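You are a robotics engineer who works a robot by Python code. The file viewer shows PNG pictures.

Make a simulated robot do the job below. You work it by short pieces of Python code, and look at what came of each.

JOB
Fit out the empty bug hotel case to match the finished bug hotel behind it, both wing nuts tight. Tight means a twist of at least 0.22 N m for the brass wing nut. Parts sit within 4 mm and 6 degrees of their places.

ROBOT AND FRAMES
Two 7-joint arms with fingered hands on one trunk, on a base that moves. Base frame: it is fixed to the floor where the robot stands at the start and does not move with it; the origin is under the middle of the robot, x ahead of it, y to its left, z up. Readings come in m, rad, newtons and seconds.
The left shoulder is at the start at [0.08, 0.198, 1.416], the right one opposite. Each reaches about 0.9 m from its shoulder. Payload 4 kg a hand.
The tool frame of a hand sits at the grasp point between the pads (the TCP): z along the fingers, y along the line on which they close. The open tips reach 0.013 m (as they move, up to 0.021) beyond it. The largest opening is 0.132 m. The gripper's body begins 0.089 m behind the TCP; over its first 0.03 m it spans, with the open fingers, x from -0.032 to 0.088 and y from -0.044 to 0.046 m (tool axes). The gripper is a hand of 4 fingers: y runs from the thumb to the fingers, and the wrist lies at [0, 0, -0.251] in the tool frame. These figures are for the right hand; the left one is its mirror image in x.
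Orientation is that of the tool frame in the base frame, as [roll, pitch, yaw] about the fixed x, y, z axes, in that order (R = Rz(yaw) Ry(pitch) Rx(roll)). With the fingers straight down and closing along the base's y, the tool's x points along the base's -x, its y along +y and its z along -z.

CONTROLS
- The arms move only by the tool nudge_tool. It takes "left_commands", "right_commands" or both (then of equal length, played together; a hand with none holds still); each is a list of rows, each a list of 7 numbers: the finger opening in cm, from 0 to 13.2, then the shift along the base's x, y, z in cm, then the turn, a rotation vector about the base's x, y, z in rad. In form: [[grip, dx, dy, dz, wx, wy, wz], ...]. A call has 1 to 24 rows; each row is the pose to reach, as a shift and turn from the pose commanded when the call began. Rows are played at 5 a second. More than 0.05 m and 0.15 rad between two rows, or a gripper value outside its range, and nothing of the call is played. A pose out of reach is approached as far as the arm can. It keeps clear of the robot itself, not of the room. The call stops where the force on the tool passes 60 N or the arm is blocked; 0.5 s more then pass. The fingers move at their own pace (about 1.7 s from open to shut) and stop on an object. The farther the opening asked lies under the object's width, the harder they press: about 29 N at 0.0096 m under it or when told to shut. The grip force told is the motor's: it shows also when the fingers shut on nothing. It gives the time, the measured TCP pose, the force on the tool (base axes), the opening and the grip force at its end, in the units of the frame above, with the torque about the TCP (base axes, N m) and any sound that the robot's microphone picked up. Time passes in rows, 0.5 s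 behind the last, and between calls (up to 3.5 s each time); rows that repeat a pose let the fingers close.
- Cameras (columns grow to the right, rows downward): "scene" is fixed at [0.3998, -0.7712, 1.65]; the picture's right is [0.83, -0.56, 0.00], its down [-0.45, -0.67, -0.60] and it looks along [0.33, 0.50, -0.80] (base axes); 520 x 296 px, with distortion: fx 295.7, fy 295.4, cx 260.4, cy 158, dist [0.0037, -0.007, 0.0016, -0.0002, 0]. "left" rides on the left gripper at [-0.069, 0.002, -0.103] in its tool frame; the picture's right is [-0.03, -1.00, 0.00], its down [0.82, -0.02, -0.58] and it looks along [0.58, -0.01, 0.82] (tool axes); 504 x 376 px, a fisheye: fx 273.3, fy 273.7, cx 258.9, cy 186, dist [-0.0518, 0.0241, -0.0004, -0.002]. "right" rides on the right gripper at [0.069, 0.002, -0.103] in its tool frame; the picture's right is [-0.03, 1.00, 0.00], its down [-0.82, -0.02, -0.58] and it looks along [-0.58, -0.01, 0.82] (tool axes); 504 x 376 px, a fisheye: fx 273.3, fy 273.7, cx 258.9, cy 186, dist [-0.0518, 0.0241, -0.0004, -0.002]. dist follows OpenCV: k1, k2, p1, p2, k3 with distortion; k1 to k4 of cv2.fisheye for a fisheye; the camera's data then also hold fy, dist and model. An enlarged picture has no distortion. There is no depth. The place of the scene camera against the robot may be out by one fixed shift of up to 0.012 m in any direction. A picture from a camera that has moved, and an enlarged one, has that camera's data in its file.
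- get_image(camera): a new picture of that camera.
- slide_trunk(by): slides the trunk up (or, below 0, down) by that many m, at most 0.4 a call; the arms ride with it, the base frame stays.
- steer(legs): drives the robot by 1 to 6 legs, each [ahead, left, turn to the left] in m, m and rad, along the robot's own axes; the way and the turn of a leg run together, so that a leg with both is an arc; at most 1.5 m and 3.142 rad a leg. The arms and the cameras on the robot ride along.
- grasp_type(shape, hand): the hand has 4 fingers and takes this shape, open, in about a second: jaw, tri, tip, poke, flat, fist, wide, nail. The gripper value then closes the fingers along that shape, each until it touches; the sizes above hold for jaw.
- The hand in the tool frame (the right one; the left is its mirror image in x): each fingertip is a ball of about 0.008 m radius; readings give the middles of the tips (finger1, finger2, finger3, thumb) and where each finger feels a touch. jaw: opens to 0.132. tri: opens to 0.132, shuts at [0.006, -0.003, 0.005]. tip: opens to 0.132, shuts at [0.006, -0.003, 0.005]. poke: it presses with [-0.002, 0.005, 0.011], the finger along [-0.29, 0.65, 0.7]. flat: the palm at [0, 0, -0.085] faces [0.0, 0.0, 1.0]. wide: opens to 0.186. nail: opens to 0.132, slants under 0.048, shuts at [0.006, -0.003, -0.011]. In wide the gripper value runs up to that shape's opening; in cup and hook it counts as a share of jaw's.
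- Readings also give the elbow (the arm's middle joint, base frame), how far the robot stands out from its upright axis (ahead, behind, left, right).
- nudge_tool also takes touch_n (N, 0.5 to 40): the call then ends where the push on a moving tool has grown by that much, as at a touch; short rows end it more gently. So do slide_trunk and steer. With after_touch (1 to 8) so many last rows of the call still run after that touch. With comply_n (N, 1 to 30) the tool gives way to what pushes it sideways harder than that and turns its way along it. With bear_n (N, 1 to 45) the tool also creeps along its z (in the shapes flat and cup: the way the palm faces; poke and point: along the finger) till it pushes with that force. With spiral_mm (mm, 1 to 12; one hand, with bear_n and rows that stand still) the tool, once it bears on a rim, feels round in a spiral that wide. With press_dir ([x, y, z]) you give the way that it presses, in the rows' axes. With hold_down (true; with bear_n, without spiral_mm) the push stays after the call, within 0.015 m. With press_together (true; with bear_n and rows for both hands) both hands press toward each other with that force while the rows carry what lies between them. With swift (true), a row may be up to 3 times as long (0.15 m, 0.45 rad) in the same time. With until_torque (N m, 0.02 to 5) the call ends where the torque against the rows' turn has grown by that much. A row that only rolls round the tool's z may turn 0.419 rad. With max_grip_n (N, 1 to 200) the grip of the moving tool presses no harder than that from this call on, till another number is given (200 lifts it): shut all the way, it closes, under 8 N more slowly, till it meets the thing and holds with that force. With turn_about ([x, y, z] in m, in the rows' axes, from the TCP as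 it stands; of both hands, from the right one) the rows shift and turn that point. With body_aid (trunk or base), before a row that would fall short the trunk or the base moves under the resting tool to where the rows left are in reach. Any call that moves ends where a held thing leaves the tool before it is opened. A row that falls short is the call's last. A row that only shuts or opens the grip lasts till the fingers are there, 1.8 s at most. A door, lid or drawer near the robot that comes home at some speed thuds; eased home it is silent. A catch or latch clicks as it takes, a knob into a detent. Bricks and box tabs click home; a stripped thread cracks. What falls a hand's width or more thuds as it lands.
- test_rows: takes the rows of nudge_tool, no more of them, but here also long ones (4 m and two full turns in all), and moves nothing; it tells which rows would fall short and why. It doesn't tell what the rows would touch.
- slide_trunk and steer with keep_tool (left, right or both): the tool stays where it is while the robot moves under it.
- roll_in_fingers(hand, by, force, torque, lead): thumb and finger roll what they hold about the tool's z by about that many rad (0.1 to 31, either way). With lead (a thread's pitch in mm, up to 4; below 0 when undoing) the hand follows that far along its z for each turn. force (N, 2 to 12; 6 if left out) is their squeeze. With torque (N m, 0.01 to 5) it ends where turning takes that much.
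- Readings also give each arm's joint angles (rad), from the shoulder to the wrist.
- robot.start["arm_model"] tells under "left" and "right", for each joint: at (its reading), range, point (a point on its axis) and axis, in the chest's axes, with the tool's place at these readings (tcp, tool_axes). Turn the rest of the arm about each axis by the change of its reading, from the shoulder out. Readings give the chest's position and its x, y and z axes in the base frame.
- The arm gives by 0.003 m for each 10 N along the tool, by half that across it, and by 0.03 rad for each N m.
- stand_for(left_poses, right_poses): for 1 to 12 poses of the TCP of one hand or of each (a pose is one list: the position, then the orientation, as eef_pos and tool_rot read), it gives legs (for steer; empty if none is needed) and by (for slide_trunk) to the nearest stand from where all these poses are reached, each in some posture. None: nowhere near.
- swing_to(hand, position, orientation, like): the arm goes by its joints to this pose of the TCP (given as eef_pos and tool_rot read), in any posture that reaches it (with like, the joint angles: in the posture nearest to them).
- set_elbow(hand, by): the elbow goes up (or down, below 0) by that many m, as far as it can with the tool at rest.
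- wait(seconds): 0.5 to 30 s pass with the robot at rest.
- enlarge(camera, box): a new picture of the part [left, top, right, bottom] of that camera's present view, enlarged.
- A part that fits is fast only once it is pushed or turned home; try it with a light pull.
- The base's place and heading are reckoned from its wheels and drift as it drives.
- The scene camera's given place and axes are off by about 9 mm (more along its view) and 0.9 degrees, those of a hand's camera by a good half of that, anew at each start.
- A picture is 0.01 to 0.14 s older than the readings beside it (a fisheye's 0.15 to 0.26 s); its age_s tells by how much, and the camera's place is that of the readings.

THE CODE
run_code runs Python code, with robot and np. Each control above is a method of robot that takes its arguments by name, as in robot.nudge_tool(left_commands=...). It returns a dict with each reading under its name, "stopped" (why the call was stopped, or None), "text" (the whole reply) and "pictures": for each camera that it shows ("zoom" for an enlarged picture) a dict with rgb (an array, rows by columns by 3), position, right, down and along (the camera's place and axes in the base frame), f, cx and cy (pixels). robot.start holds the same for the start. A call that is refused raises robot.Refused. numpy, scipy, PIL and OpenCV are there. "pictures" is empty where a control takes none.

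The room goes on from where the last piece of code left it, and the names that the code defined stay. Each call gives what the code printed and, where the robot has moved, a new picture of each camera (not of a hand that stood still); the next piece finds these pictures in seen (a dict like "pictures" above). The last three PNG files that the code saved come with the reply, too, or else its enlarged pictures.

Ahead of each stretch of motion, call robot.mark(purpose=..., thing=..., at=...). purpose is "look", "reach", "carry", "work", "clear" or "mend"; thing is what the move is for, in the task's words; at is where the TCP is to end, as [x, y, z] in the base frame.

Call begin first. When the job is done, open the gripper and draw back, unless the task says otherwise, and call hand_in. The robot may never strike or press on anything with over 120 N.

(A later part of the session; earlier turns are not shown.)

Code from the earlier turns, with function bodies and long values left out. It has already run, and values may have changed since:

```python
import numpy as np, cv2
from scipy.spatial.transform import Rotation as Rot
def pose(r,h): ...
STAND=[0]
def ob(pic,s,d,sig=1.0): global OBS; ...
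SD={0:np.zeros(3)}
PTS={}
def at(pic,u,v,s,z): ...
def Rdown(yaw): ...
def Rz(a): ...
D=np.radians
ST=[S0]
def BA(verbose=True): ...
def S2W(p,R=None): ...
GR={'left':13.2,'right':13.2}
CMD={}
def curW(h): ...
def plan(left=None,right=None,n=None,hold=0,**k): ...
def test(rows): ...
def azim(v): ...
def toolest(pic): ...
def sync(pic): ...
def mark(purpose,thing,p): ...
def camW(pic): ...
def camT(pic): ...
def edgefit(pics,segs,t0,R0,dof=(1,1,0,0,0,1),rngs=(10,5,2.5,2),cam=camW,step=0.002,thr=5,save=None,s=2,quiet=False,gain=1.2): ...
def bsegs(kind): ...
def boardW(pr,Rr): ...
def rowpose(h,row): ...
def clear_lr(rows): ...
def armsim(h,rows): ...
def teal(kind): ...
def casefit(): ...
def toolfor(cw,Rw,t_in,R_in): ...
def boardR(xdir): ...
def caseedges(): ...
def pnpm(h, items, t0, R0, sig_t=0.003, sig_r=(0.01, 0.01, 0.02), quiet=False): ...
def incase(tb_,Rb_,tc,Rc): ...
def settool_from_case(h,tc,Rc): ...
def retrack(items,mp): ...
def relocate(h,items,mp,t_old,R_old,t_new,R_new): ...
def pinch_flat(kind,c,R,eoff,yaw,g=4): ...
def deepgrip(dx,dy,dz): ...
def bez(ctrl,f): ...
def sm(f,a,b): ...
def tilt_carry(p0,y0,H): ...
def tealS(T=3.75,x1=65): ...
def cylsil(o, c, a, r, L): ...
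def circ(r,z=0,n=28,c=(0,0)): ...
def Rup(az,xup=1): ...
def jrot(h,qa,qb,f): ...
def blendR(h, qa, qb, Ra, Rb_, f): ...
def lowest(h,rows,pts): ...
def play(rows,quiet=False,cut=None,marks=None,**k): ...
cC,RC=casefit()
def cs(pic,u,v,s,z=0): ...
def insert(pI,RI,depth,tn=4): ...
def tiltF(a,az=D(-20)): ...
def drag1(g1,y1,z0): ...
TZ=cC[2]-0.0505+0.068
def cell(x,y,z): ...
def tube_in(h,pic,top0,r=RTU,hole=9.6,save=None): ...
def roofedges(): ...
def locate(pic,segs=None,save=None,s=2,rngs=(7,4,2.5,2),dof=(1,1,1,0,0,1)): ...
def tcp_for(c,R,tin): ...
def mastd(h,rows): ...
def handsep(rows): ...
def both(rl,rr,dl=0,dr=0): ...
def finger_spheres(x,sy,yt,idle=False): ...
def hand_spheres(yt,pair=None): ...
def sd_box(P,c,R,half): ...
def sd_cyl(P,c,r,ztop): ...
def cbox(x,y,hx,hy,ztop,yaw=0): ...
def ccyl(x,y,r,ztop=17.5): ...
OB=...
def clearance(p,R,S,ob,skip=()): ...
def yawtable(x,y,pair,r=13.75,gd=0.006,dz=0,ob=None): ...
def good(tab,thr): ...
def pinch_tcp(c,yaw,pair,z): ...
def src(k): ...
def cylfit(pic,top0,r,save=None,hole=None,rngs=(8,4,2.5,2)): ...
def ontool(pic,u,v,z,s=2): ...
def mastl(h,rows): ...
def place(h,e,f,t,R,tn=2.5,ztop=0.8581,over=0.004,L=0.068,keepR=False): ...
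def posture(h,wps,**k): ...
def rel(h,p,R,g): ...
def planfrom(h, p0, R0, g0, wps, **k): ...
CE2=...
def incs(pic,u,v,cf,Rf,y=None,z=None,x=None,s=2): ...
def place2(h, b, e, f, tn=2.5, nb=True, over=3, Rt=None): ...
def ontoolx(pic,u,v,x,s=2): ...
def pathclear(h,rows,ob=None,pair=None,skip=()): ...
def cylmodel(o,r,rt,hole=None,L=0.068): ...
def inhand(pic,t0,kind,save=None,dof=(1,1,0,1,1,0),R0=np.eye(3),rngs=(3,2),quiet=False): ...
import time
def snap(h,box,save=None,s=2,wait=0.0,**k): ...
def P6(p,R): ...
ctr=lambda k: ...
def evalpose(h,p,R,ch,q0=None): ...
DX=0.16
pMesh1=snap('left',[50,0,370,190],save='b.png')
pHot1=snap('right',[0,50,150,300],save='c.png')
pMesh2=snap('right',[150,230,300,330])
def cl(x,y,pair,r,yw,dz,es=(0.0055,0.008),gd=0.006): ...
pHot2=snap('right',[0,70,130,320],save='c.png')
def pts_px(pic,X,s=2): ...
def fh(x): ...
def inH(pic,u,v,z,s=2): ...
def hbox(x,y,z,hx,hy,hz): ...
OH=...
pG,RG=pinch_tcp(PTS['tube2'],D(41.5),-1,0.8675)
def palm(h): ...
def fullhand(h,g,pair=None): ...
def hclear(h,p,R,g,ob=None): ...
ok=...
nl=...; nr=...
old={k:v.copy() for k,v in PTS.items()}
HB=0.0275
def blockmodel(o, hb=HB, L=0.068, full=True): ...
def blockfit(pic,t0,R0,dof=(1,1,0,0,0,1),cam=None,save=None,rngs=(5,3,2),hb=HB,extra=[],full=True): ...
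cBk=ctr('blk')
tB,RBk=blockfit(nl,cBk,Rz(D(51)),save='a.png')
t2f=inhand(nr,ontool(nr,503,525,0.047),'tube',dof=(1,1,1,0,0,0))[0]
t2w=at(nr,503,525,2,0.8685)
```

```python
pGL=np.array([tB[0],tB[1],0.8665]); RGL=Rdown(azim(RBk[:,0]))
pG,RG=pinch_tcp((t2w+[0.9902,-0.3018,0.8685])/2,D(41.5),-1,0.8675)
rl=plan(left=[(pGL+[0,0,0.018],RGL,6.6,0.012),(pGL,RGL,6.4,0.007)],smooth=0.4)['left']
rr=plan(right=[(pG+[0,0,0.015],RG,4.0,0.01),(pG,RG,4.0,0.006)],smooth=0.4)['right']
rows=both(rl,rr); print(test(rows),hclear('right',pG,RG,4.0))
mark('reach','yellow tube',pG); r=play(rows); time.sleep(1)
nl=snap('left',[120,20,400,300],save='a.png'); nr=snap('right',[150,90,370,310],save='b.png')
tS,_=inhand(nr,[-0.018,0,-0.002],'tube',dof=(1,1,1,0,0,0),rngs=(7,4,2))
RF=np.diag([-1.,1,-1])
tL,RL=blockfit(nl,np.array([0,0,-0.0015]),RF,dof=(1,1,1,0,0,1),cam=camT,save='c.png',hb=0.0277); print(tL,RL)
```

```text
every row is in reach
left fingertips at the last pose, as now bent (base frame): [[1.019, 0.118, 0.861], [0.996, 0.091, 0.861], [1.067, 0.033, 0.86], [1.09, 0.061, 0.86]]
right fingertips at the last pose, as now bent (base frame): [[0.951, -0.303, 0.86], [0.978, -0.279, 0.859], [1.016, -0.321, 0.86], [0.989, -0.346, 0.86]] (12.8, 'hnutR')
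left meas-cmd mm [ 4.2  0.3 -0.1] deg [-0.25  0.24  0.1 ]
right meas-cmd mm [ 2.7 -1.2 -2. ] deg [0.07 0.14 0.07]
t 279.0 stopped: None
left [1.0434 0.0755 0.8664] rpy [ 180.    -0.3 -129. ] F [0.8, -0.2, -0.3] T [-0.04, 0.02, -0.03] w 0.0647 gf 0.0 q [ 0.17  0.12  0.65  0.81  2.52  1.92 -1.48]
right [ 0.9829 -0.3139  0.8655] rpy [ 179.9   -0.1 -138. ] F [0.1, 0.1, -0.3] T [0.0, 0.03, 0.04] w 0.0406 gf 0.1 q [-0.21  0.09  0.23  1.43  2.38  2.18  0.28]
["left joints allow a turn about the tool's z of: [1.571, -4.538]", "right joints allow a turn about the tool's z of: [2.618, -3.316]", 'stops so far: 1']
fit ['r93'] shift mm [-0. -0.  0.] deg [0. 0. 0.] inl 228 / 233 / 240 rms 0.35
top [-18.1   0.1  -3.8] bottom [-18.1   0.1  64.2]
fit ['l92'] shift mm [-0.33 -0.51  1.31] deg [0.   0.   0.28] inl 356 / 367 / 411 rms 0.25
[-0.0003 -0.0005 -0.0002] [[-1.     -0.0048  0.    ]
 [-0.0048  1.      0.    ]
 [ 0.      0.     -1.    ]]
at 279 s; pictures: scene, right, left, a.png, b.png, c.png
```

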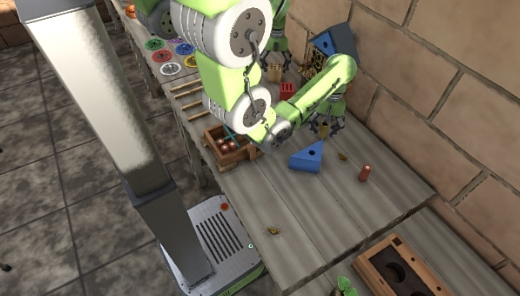

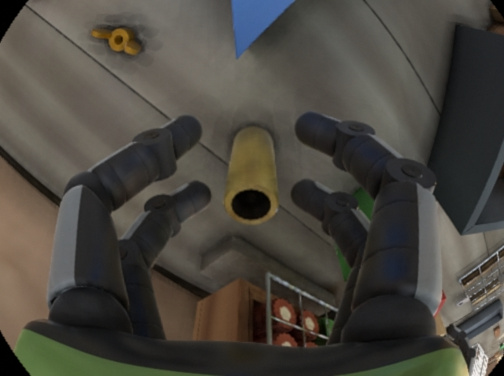

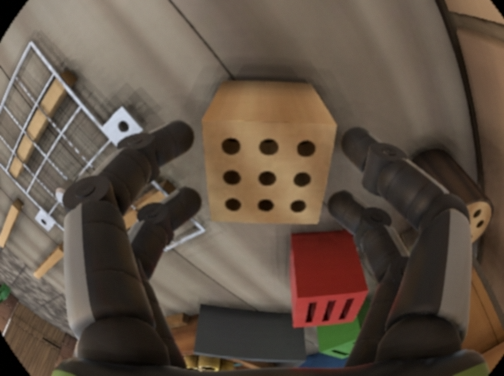

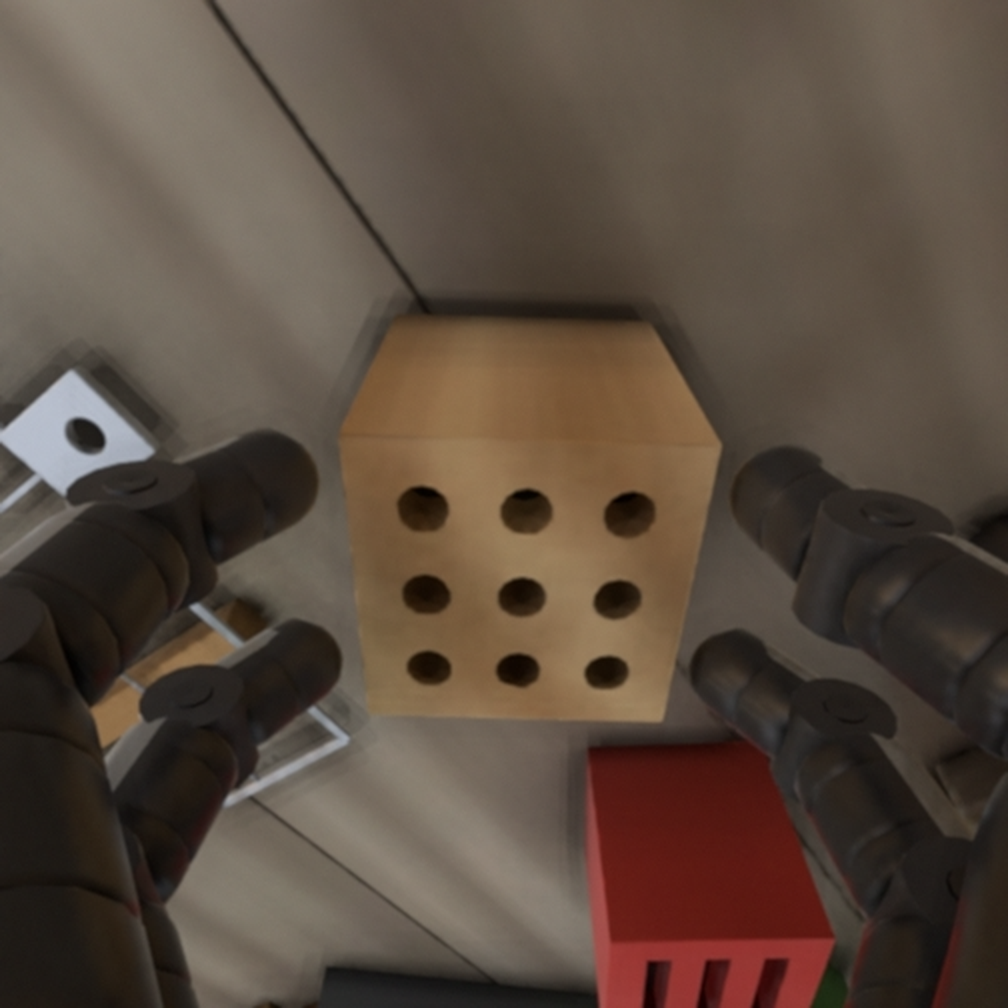

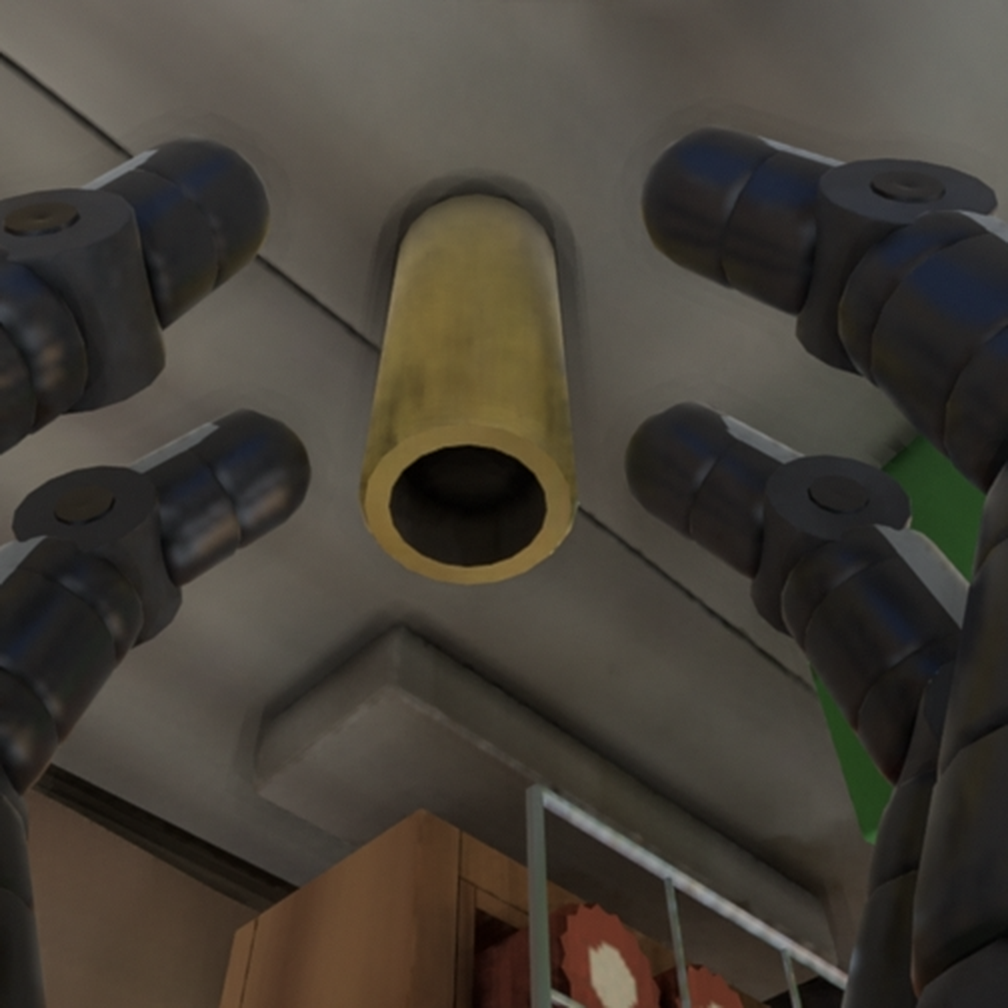

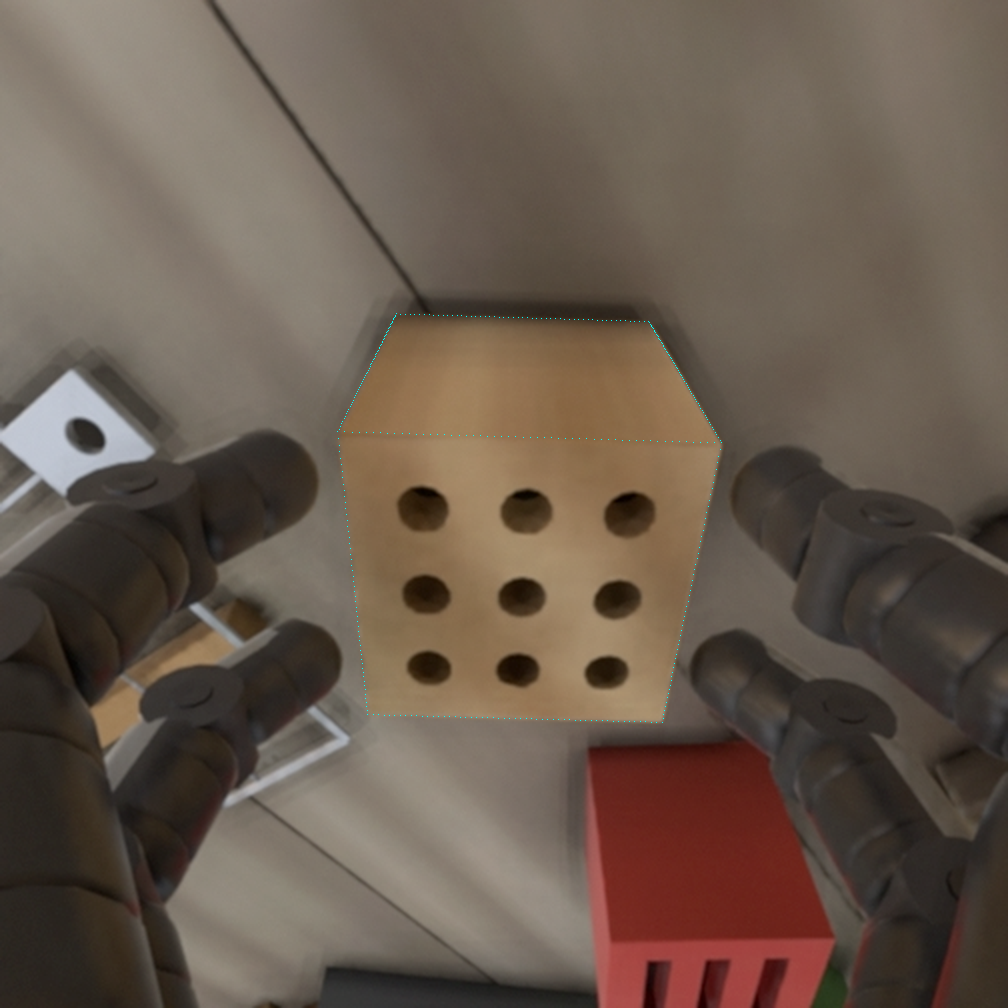

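```python
pl,Rl=curW('left'); pl2=pl+Rl@[-0.0003,-0.0005,0.0006]
pr,Rr=curW('right'); pr2=pr+Rr@[-0.0003,0,-0.0018]
mark('reach','yellow tube',pr2)
r=play({'left':[rel('left',pl2,Rl,5.8)]+[rel('left',pl2,Rl,4.0)]*3,'right':[rel('right',pr2,Rr,3.2)]+[rel('right',pr2,Rr,1.0)]*3},max_grip_n=10)
print(r['left_touch'],r['right_touch'])
pr,Rr=curW('right'); tS=np.array([-0.0185,0,-0.0018]); R2=Rdown(D(41.5)); p2=cell(51.4,18.7,TZ+0.006+0.068)-R2@tS
rows=plan(right=[(pr+[0,0,0.008],Rr,1.0,0.008),(pr+[-0.008,-0.006,0.07],Rr,1.0,0.025),(pr+[-0.04,0.005,0.092],Rr,1.0,0.035),(p2+[0.03,-0.025,0.008],R2,1.0,0.04),(p2,R2,1.0,0.015)],smooth=0.6,hold=1)
print(test(rows),[hclear('right',*rowpose('right',x),2.0)[0] for x in rows['right']],mastl('right',rows['right']))
if sum(x is not None for x in r['right_touch'])==2:
    mark('carry','yellow tube',p2-[0,0,0.073]); r=play(rows); time.sleep(1)
    nr=snap('right',[100,10,410,320],save='a.png'); pn,Rn=locate(nr,CE2,save='b.png')
    tS,RSt=inhand(nr,tS,'tube',dof=(1,1,1,0,0,0)); print(np.round(RC.T@(pn+Rn@(tS+[0,0,.068])-cC)*1000,1), np.round(RC.T@Rn[:,2],4))
    nl=snap('left',[150,290,290,376],save='c.png')
```

```text
left meas-cmd mm [ 5.1  0.4 -0.9] deg [-0.4   0.06  0.1 ]
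right meas-cmd mm [ 2.9 -0.2 -1. ] deg [0.03 0.18 0.13]
t 284.7 stopped: None
left [1.0449 0.0755 0.865 ] rpy [-179.8   -0.3 -129. ] F [-0.1, -0.7, -0.8] T [-0.04, 0.01, -0.01] w 0.0515 gf 10.0 q [ 0.17  0.12  0.65  0.8   2.53  1.92 -1.47]
right [ 0.9833 -0.3127  0.8683] rpy [ 179.9   -0.1 -138. ] F [0.2, 0.4, -0.4] T [-0.02, -0.01, 0.0] w 0.0217 gf 10.1 q [-0.21  0.09  0.23  1.44  2.38  2.18  0.28]
["left joints allow a turn about the tool's z of: [1.571, -4.538]", "right joints allow a turn about the tool's z of: [2.618, -3.316]", 'stops so far: 1']
[[-0.0186, 0.0289, 0.0045], [0.0183, 0.0283, 0.0056], [0.018, -0.0287, 0.0047], [-0.0185, -0.028, 0.0049]] [None, [-0.0187, 0.0141, 0.0052], [-0.0184, -0.0134, 0.0051], None]
every row is in reach
right fingertips at the last pose, as now bent (base frame): [[0.746, -0.163, 0.946], [0.765, -0.129, 0.941], [0.79, -0.157, 0.942], [0.757, -0.174, 0.945]] [12.6, 13.9, 22.1, 34.2, 40.2, 51.1, 71.9, 101.0, 131.6, 161.9, 185.1, 199.0, 210.3, 214.8, 214.8] [0.217, 0.217, 0.217, 0.216, 0.205, 0.185, 0.167, 0.152, 0.142, 0.137, 0.135, 0.134, 0.134, 0.133, 0.133]
right meas-cmd mm [ 2.8  1.1 -1.4] deg [-0.06  0.02  0.07]
t 287.8 stopped: None
right [ 0.7639 -0.1547  0.9464] rpy [-180.    -0.1 -138. ] F [-0.8, -0.3, 0.1] T [-0.04, -0.01, 0.01] w 0.0217 gf 10.1 q [-0.93 -0.3   0.46  1.86  1.98  2.71  0.61]
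["right joints allow a turn about the tool's z of: [2.443, -4.014]", 'stops so far: 1']
fit ['r94'] shift mm [3.69 1.51 1.61] deg [ 0.    0.   -0.21] inl 616 / 820 / 1300 rms 0.5
fit ['r94'] shift mm [ 0.02  0.03 -0.02] deg [0. 0. 0.] inl 149 / 185 / 240 rms 0.4
top [-17.6  -0.2  -3.2] bottom [-17.6  -0.2  64.8]
[50.1 17.4 21.8] [-0.0016 -0.0006 -1.    ]
at 291 s; pictures: scene, right, left, a.png, b.png, c.png
```

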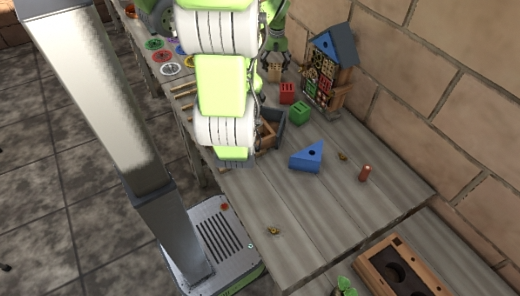

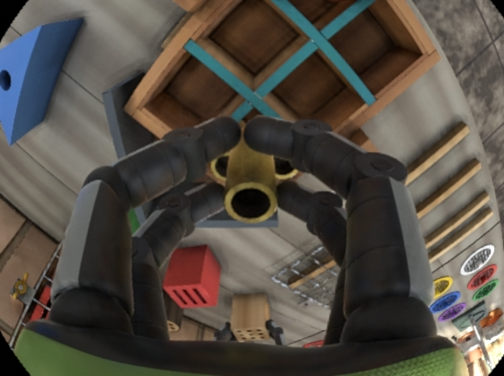

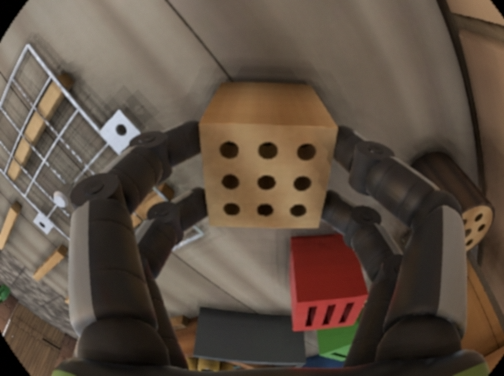

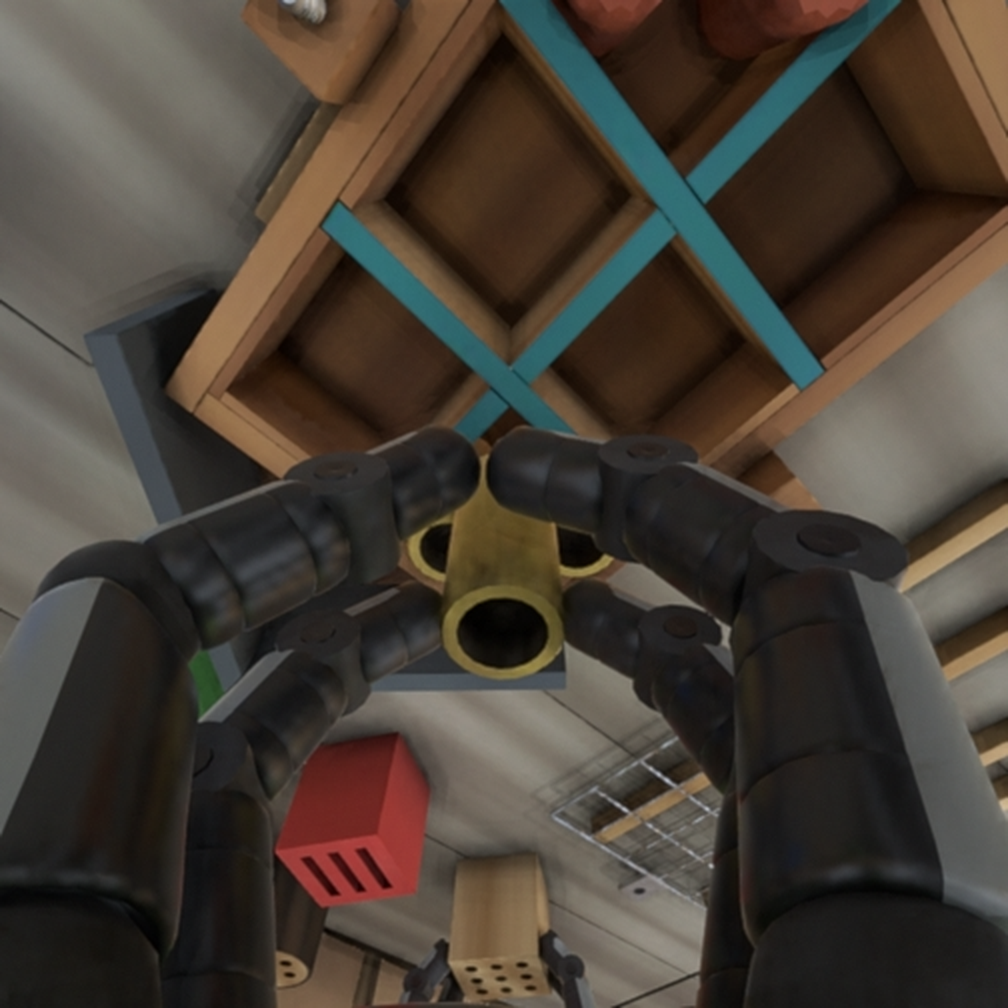

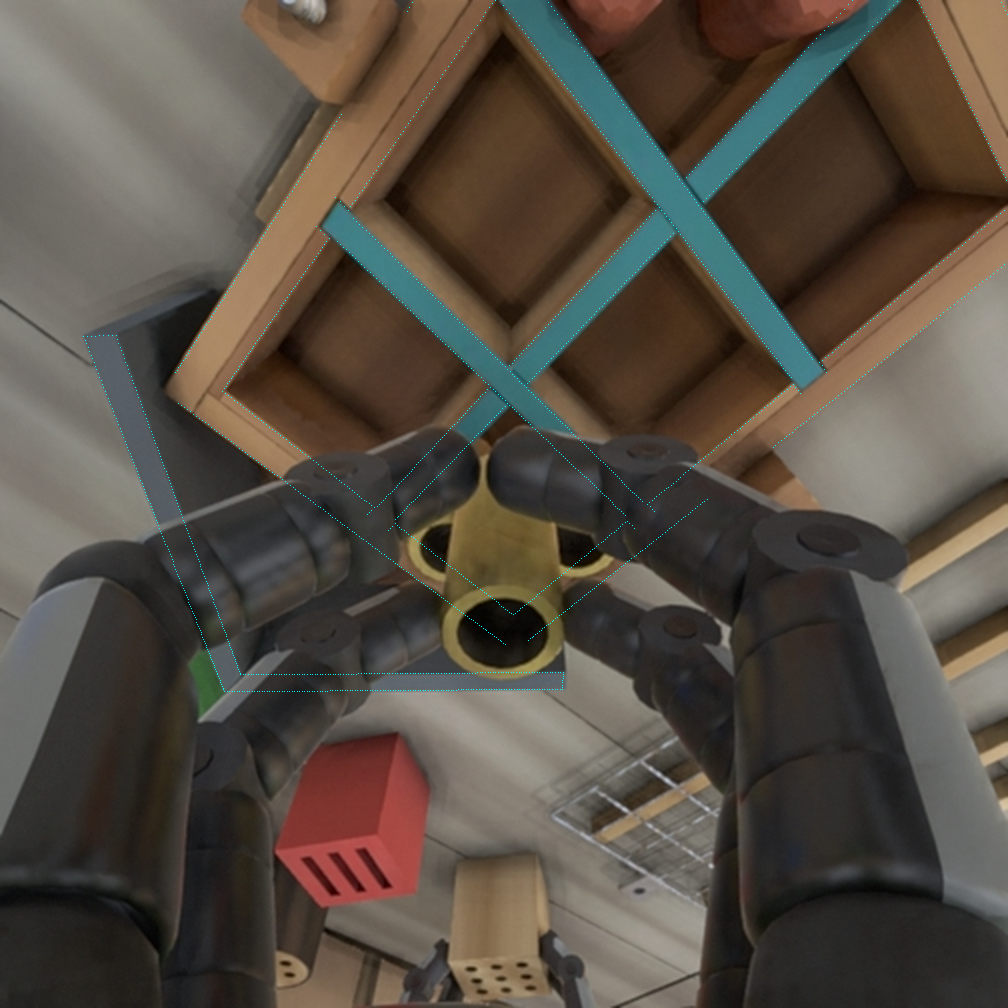

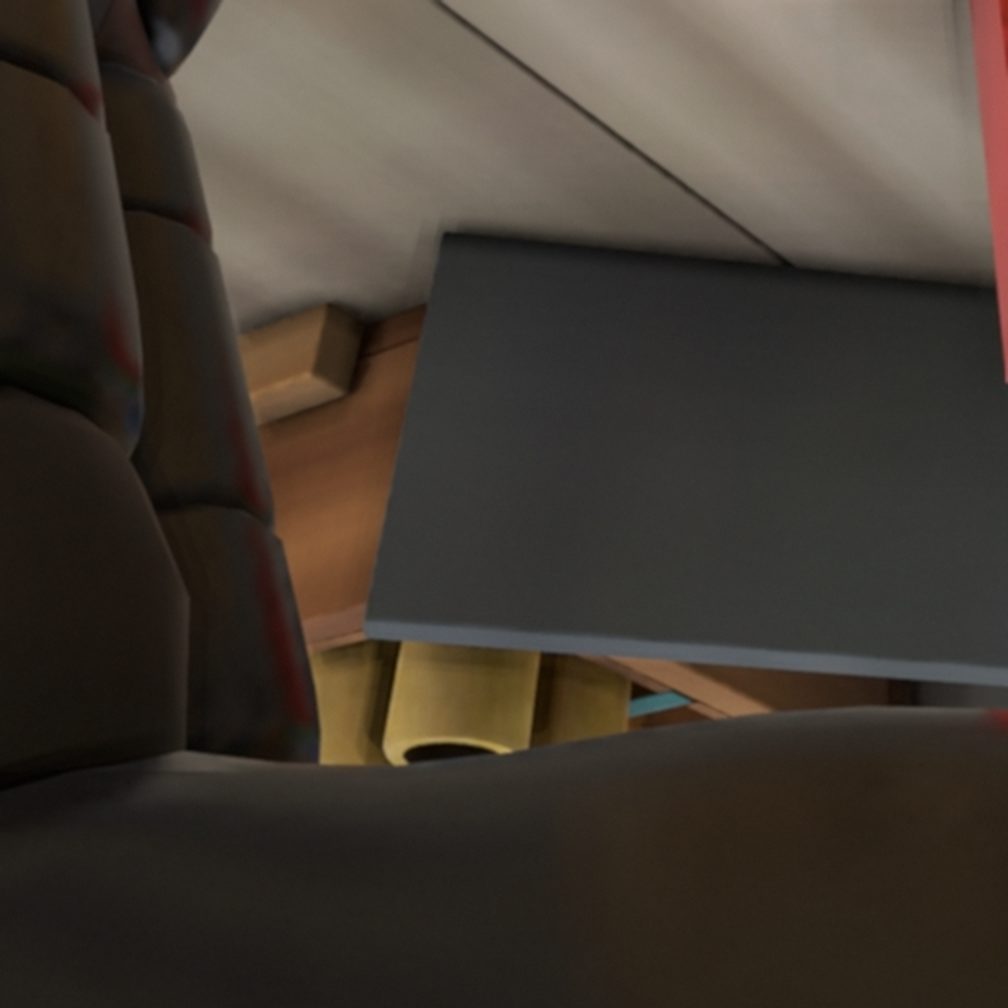

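```python
n2=snap('right',[225,105,275,150],save='a.png')
print(ontool(nr,484,458,0.066))
tS=ontoolx(nr,503,632,-0.0183); print(tS)
b=RC.T@(pn+Rn@(tS+[0,0,.068])-cC)*1000; print(b)
mark('carry','yellow tube',p2-[0,0,0.072])
r=place2('right',b,(51.5,18.8),(51.4,18.7),over=-1.5); time.sleep(1)
nr=snap('right',[100,10,410,320],save='b.png'); pn,Rn=locate(nr,CE2); tS,RSt=inhand(nr,tS,'tube',dof=(1,1,1,0,0,0)); print(np.round(RC.T@(pn+Rn@tS-cC)*1000,1))
```

```text
[-0.0074 -0.0071  0.066 ]
[-0.0183 -0.     -0.0016]
[50.4514 17.971  20.2494]
right meas-cmd mm [3.4 0.2 0.7] deg [ 0.11  0.21 -0.2 ]
t 296.3 stopped: None
right [ 0.7649 -0.1555  0.8762] rpy [ 179.7   -0.2 -138. ] F [0.0, -0.4, 0.5] T [-0.01, 0.03, -0.01] w 0.0217 gf 9.8 q [-0.93 -0.2   0.19  1.84  2.3   2.31  0.92]
["right joints allow a turn about the tool's z of: [2.094, -4.014]", 'stops so far: 1']
fit ['r97'] shift mm [2.78 0.69 0.53] deg [0.   0.   0.05] inl 441 / 587 / 1300 rms 0.43
fit ['r97'] shift mm [-0.01  0.02  0.01] deg [0. 0. 0.] inl 157 / 178 / 240 rms 0.37
top [-17.6  -0.2  -3.4] bottom [-17.6  -0.2  64.6]
[51.6 17.7 21. ]
at 297 s; pictures: scene, right, a.png, b.png
```

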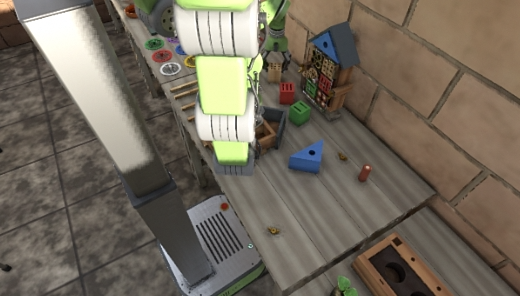

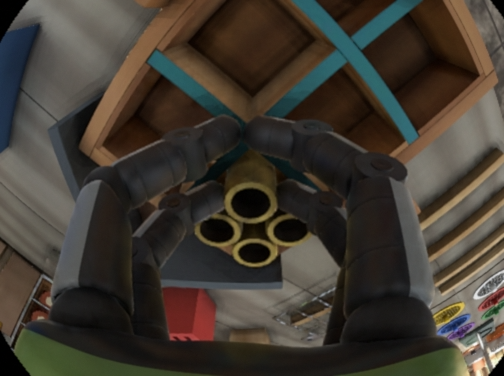

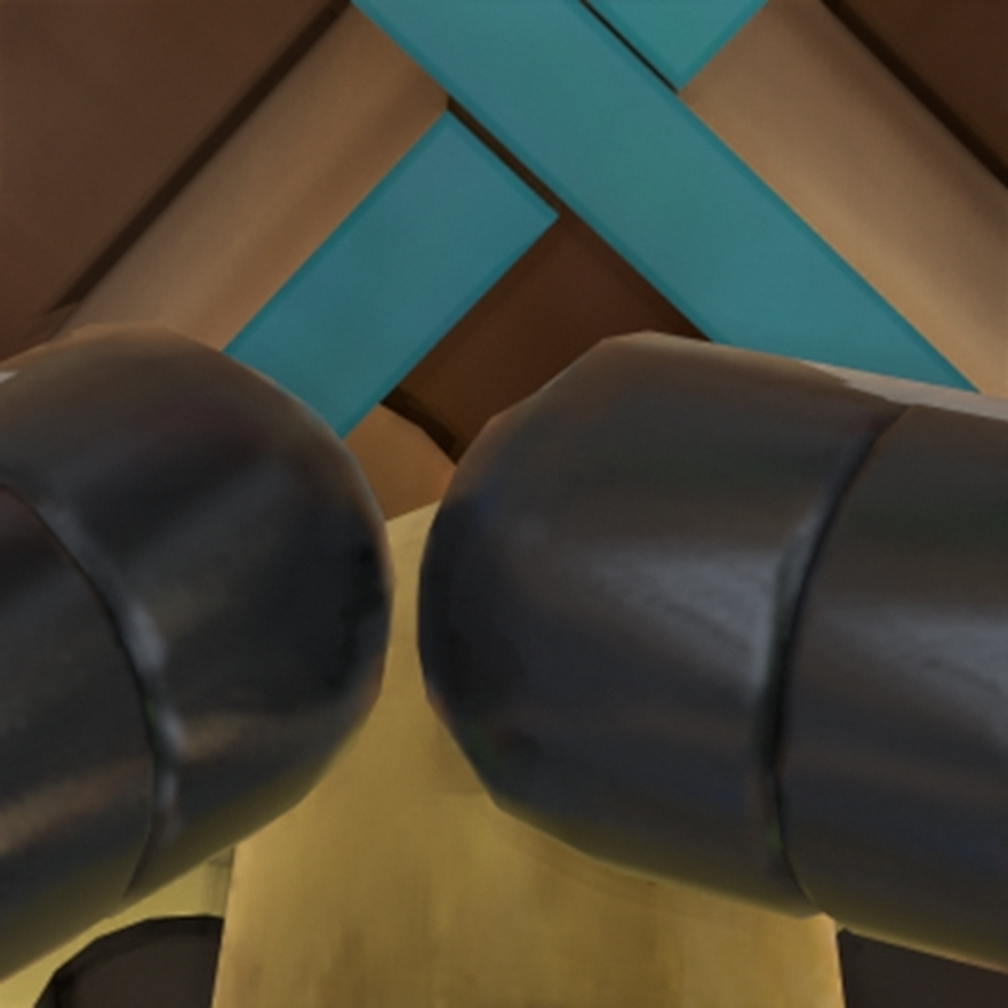

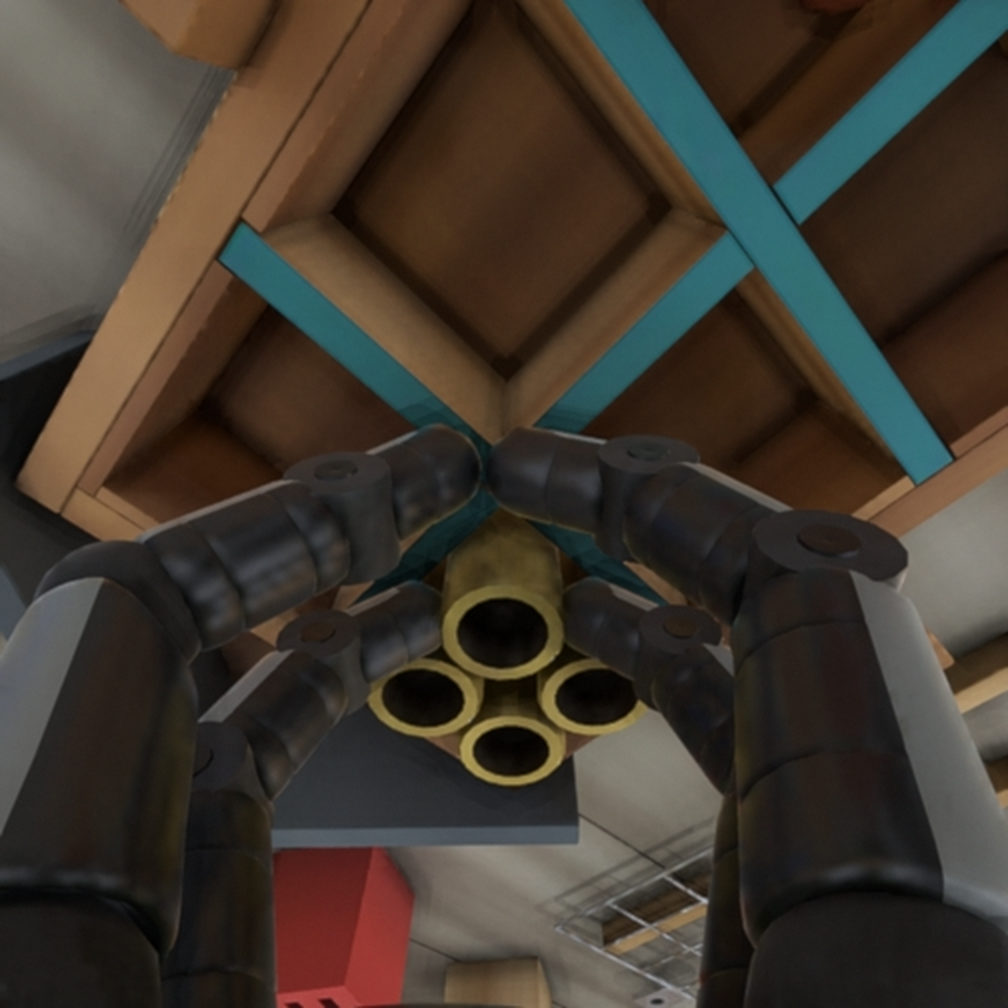

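```python
OB['t2']=ccyl(51.5,18.2,13.9)
pn,Rn=curW('right')
pG,RG=pinch_tcp(PTS['stick4'],D(41.5),1,0.8675); ph=pG+[0,0,0.02]
rr=[rel('right',pn,Rn,3.3)]+[rel('right',pn+[0,0,0.001],Rn,3.3)]*2+planfrom('right',pn+[0,0,0.001],Rn,3.3,[(pn+[0,0,0.013],Rn,3.3,0.007),(pn+[0,0,0.048],Rn,3.3,0.02),(np.array([0.86,-0.33,0.935]),RG,3.8,0.048),(ph+[-0.01,0.015,0.025],RG,4.4,0.048),(ph,RG,4.4,0.018),(pG,RG,4.4,0.008)],smooth=0.6)
pl,Rl=curW('left'); tL=np.array([0,0,-0.0018]); RBp=Rdown(D(86.5)); pB=cell(65.9,-32.9,0.8581+0.007+0.068)-RBp@tL
rl=plan(left=[(pl+[0,0,0.01],Rl,4.0,0.008),(pl+[-0.005,0,0.07],Rl,4.0,0.025),(pl+[-0.05,-0.02,0.098],Rdown(D(56)),4.0,0.04),(pB+[0.025,0.025,0.036],RBp,4.0,0.04),(pB+[0,0,0.026],RBp,4.0,0.025),(pB,RBp,4.0,0.012)],smooth=0.5)['left']
rows=both(rl,rr,dl=3); print(len(rl),len(rr),test(rows)); print(handsep(rows))
print([hclear('left',*rowpose('left',x),5.2)[0] for x in rows['left']]); print(pathclear('right',rows['right']))
def partclear(h,rows,Pt,ob):
    out=[]
    for x in rows:
        p,R=rowpose(h,x); d,k=clearance(p,R,(Pt,np.zeros(len(Pt))),ob); out.append((int(d*1000),k))
    return out
sq=np.array([(a,b) for a in np.linspace(-HB,HB,8) for b in np.linspace(-HB,HB,8)])
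def blockpts(t,R=np.diag([-1.,1,-1])): return np.concatenate([np.c_[sq,np.full(len(sq),z)] for z in(-.068,-.055,-.04)])@R.T+t
def wbox(c,yaw,hx,hy,ztop=0.869): return lambda P:sd_box(P,np.array([c[0],c[1],ztop-0.04]),Rz(yaw),np.array([hx,hy,0.04]))
cG,cRd=ctr('gr'),ctr('red'); OW=dict(green=wbox(cG,D(5.8),HB,HB),red=wbox(cRd,D(55),HB,HB))
print(partclear('left',rows['left'],blockpts(tL),{**OB,**OW}))
```

```text
18 21 every row is in reach
left fingertips at the last pose, as now bent (base frame): [[0.753, -0.176, 0.927], [0.75, -0.212, 0.926], [0.817, -0.216, 0.926], [0.819, -0.18, 0.926]]
right fingertips at the last pose, as now bent (base frame): [[0.983, -0.513, 0.868], [1.001, -0.479, 0.863], [1.026, -0.508, 0.864], [0.993, -0.525, 0.867]]
[365, 365, 365, 365, 365, 364, 362, 352, 336, 323, 316, 313, 318, 330, 350, 369, 374, 376, 376, 376, 376]
[99.8, 99.8, 99.8, 99.8, 99.7, 98.4, 97.7, 92.2, 79.4, 61.6, 53.6, 62.9, 74.3, 95.2, 119.9, 147.9, 160.9, 171.0, 173.5, 173.2, 173.2]
[(0, 't1'), (0, 't1'), (0, 't1'), (0, 't1'), (0, 't1'), (8, 't4'), (25, 't1'), (34, 't2'), (43, 'roofR'), (46, 'roofR'), (55, 'roofR'), (86, 'roofR'), (123, 'roofR'), (162, 'roofR'), (201, 'roofR'), (232, 'roofR'), (245, 'roofR'), (248, 'roofR'), (247, 'roofR'), (246, 'roofR'), (245, 'roofR')]
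[(80, 'red'), (80, 'red'), (80, 'red'), (80, 'red'), (79, 'red'), (78, 'red'), (76, 'red'), (63, 'red'), (44, 'red'), (33, 'red'), (34, 'red'), (38, 'red'), (33, 'roofL'), (30, 'roofL'), (24, 't4'), (24, 't3'), (22, 't4'), (16, 't4'), (11, 't4'), (9, 't4'), (6, 'rim')]
at 299 s; pictures: scene
```

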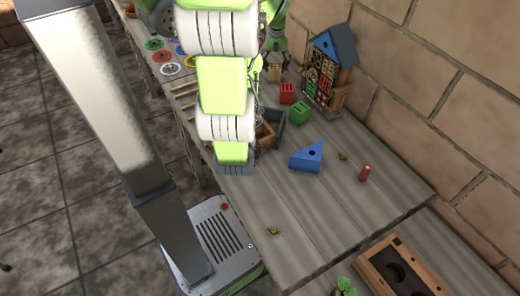

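```python
mark('carry','drilled block',pB-[0,0,0.058]); r=play(rows,max_grip_n=15); time.sleep(1)
nl=snap('left',[90,10,430,350],save='a.png'); pn,Rn=locate(nl,CE2,save='b.png')
tL,RL=blockfit(nl,tL,RF,dof=(1,1,1,1,1,1),cam=camT,hb=0.0277); print(tL,RL)
nr=snap('right',[150,30,370,250],save='c.png')
```

```text
left meas-cmd mm [-1.5  0.5  0.7] deg [ 0.13  0.2  -0.29]
right meas-cmd mm [ 3.9  1.1 -0.3] deg [-0.15 -0.06  0.13]
t 305.2 stopped: None
left [ 0.7851 -0.1953  0.932 ] rpy [179.8   0.1 -93.4] F [-0.1, 0.1, -0.6] T [0.01, -0.01, 0.04] w 0.051 gf 14.9 q [-0.76 -0.54  0.72  1.73  2.18  2.46 -0.26]
right [ 1.0012 -0.5061  0.8672] rpy [-179.9   -0.1 -138. ] F [-0.1, 0.4, -0.4] T [-0.01, 0.0, -0.02] w 0.0438 gf 0.1 q [ 0.25  0.14  0.26  1.31  2.41  2.12 -0.13]
["left joints allow a turn about the tool's z of: [2.967, -3.491]", "right joints allow a turn about the tool's z of: [3.142, -2.967]", 'stops so far: 1']
fit ['l98'] shift mm [3.62 0.74 1.51] deg [ 0.    0.   -0.13] inl 530 / 642 / 1300 rms 0.47
fit ['l98'] shift mm [-0.1   0.18 -1.92] deg [ 0.06 -0.58 -0.14] inl 390 / 394 / 411 rms 0.26
[-0.0001  0.0002 -0.0037] [[-0.9999  0.0025  0.0101]
 [ 0.0025  1.      0.001 ]
 [-0.0101  0.001  -0.9999]]
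at 305 s; pictures: scene, right, left, a.png, b.png, c.png
```

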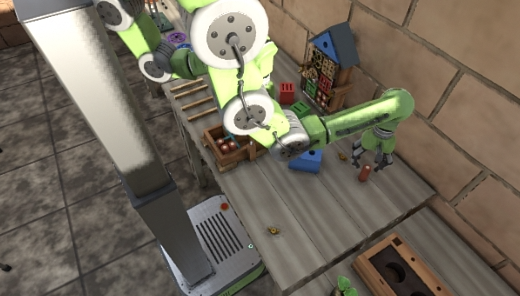

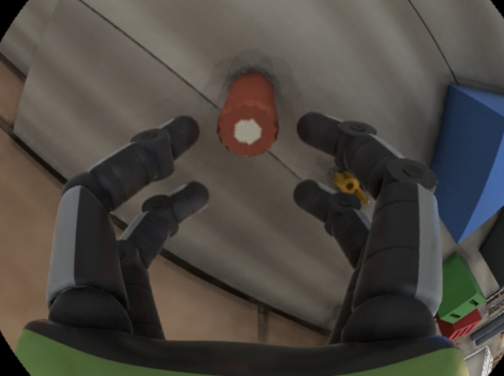

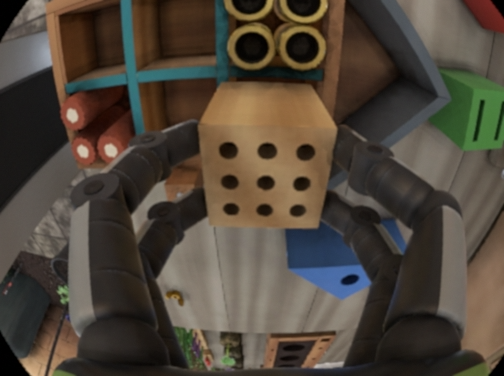

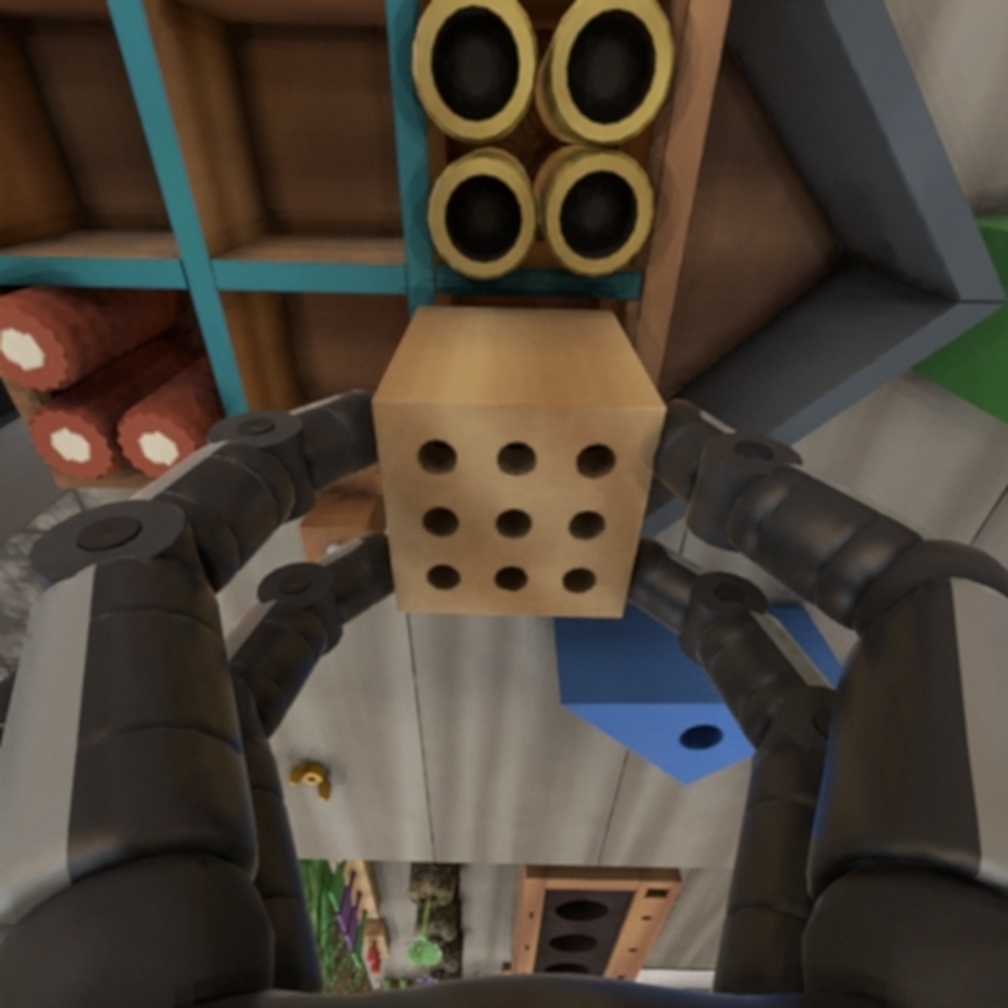

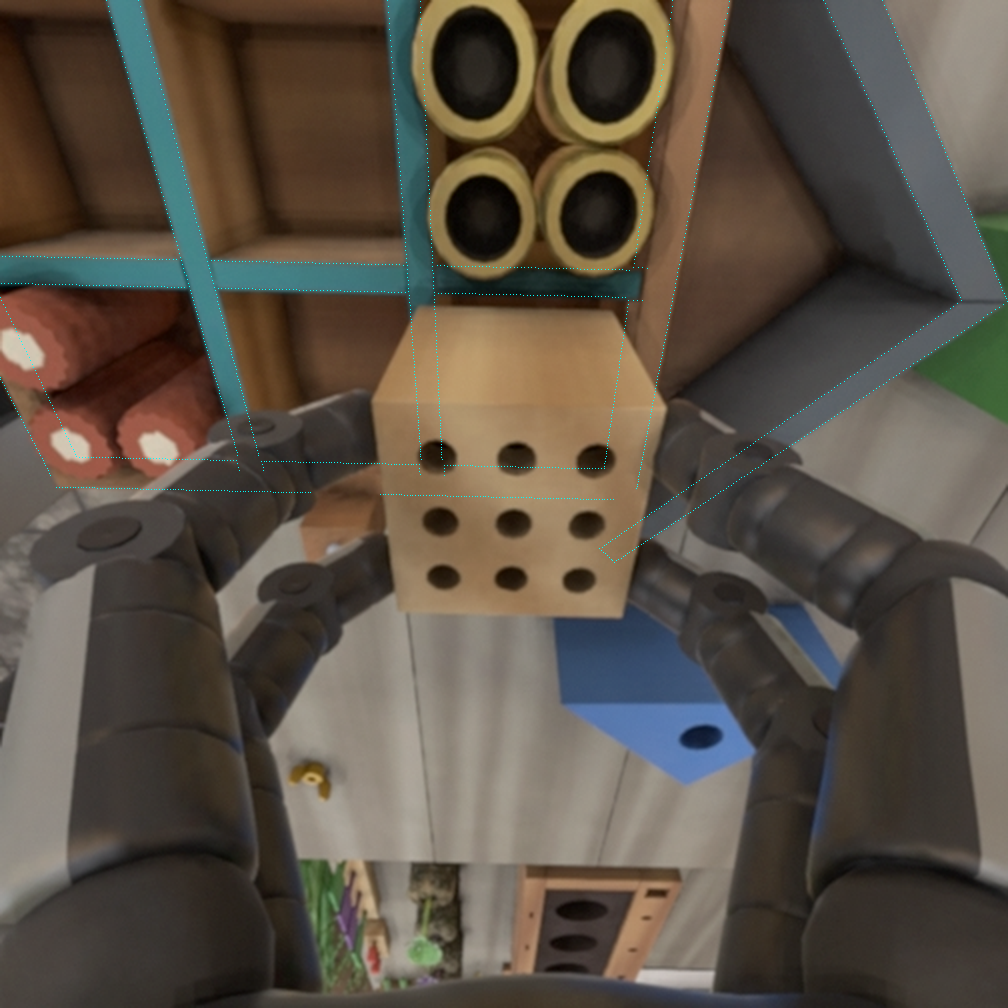

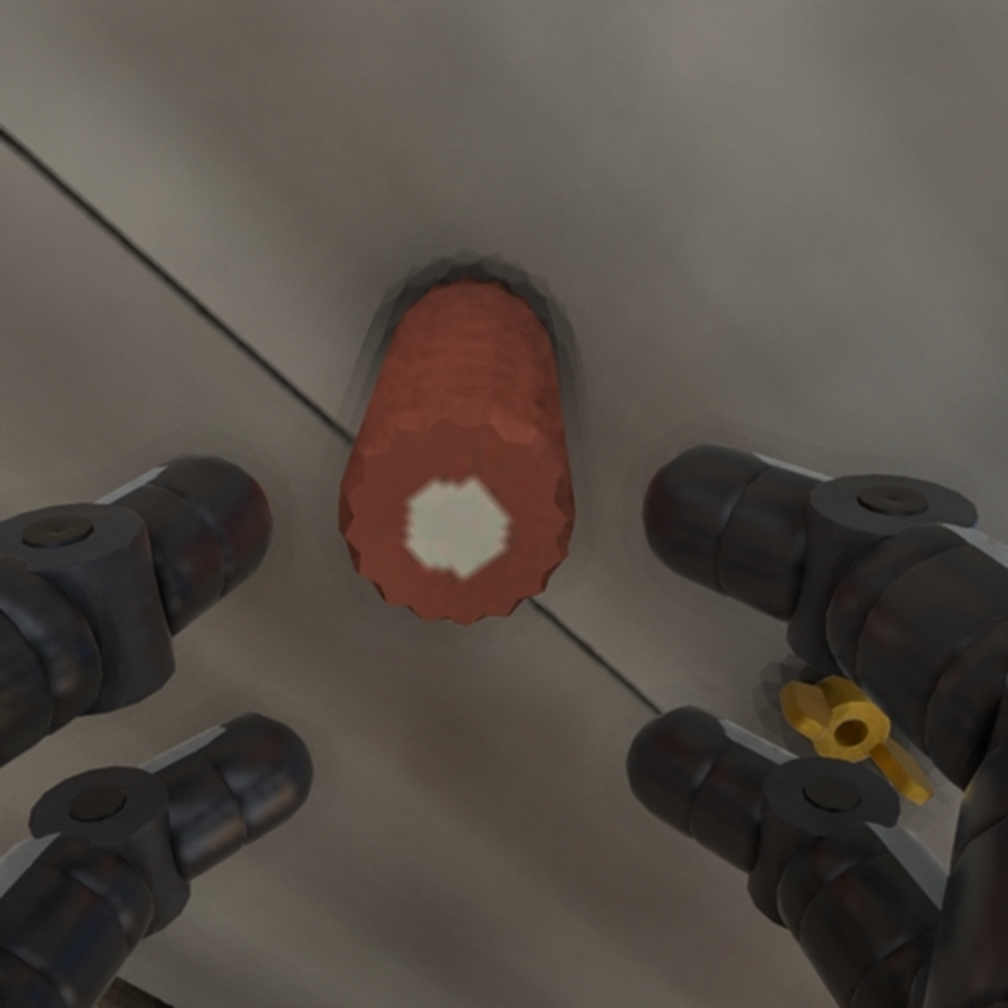

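```python
def blockstate(h,t,R):
    pn,Rn=curW(h); Rw=RC.T@Rn@R; b=RC.T@(pn+Rn@(t-R[:,2]*0.068)-cC)*1000
    k=np.round(np.arctan2(Rw[1,0],Rw[0,0])/(np.pi/2)); rv=Rot.from_matrix(Rz(k*np.pi/2)@Rw.T).as_rotvec()
    print('bottom',np.round(b,1),'needed turn deg',np.round(np.degrees(rv),2),'quarter',k)
    return b,Rot.from_rotvec(RC@rv).as_matrix()@Rn
b,Rt=blockstate('left',tL,RL)
cf,Rf=edgefit(nl,CE2,cC,RC,dof=(1,1,1,0,0,1),rngs=(7,4,2.5,2),step=0.001)
print('tubes',[incs(nl,u,v,cf,Rf,z=17.5)[:2] for u,v in((475,66),(611,68),(483,218),(599,215))])
print('near bottom corners',incs(nl,416,307,cf,Rf,z=b[2]),incs(nl,611,311,cf,Rf,z=b[2]))
tS=ontool(nr,457,525,-0.0015); print(tS); print(inhand(nr,tS,'stick',dof=(1,1,1,0,0,0))[0])
```

```text
bottom [ 60.7 -32.8   8.5] needed turn deg [-0.66 -0.14  0.05] quarter 1.0
fit ['l98'] shift mm [3.63 0.75 1.5 ] deg [ 0.    0.   -0.13] inl 1062 / 1295 / 2618 rms 0.46
tubes [array([50.2, 47.3]), array([79.9, 47.4]), array([52. , 18.1]), array([80.8, 19.4])]
near bottom corners [32.3 -5.7  8.5] [88.5 -5.6  8.5]
[ 0.0202  0.0001 -0.0015]
fit ['r99'] shift mm [-0.01 -0.   -0.13] deg [0. 0. 0.] inl 129 / 142 / 184 rms 0.26
top [20.4  0.1 -2.7] bottom [20.4  0.1 65.3]
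[ 0.0204  0.0001 -0.0027]
at 305 s; pictures: none, as the robot has not moved
```

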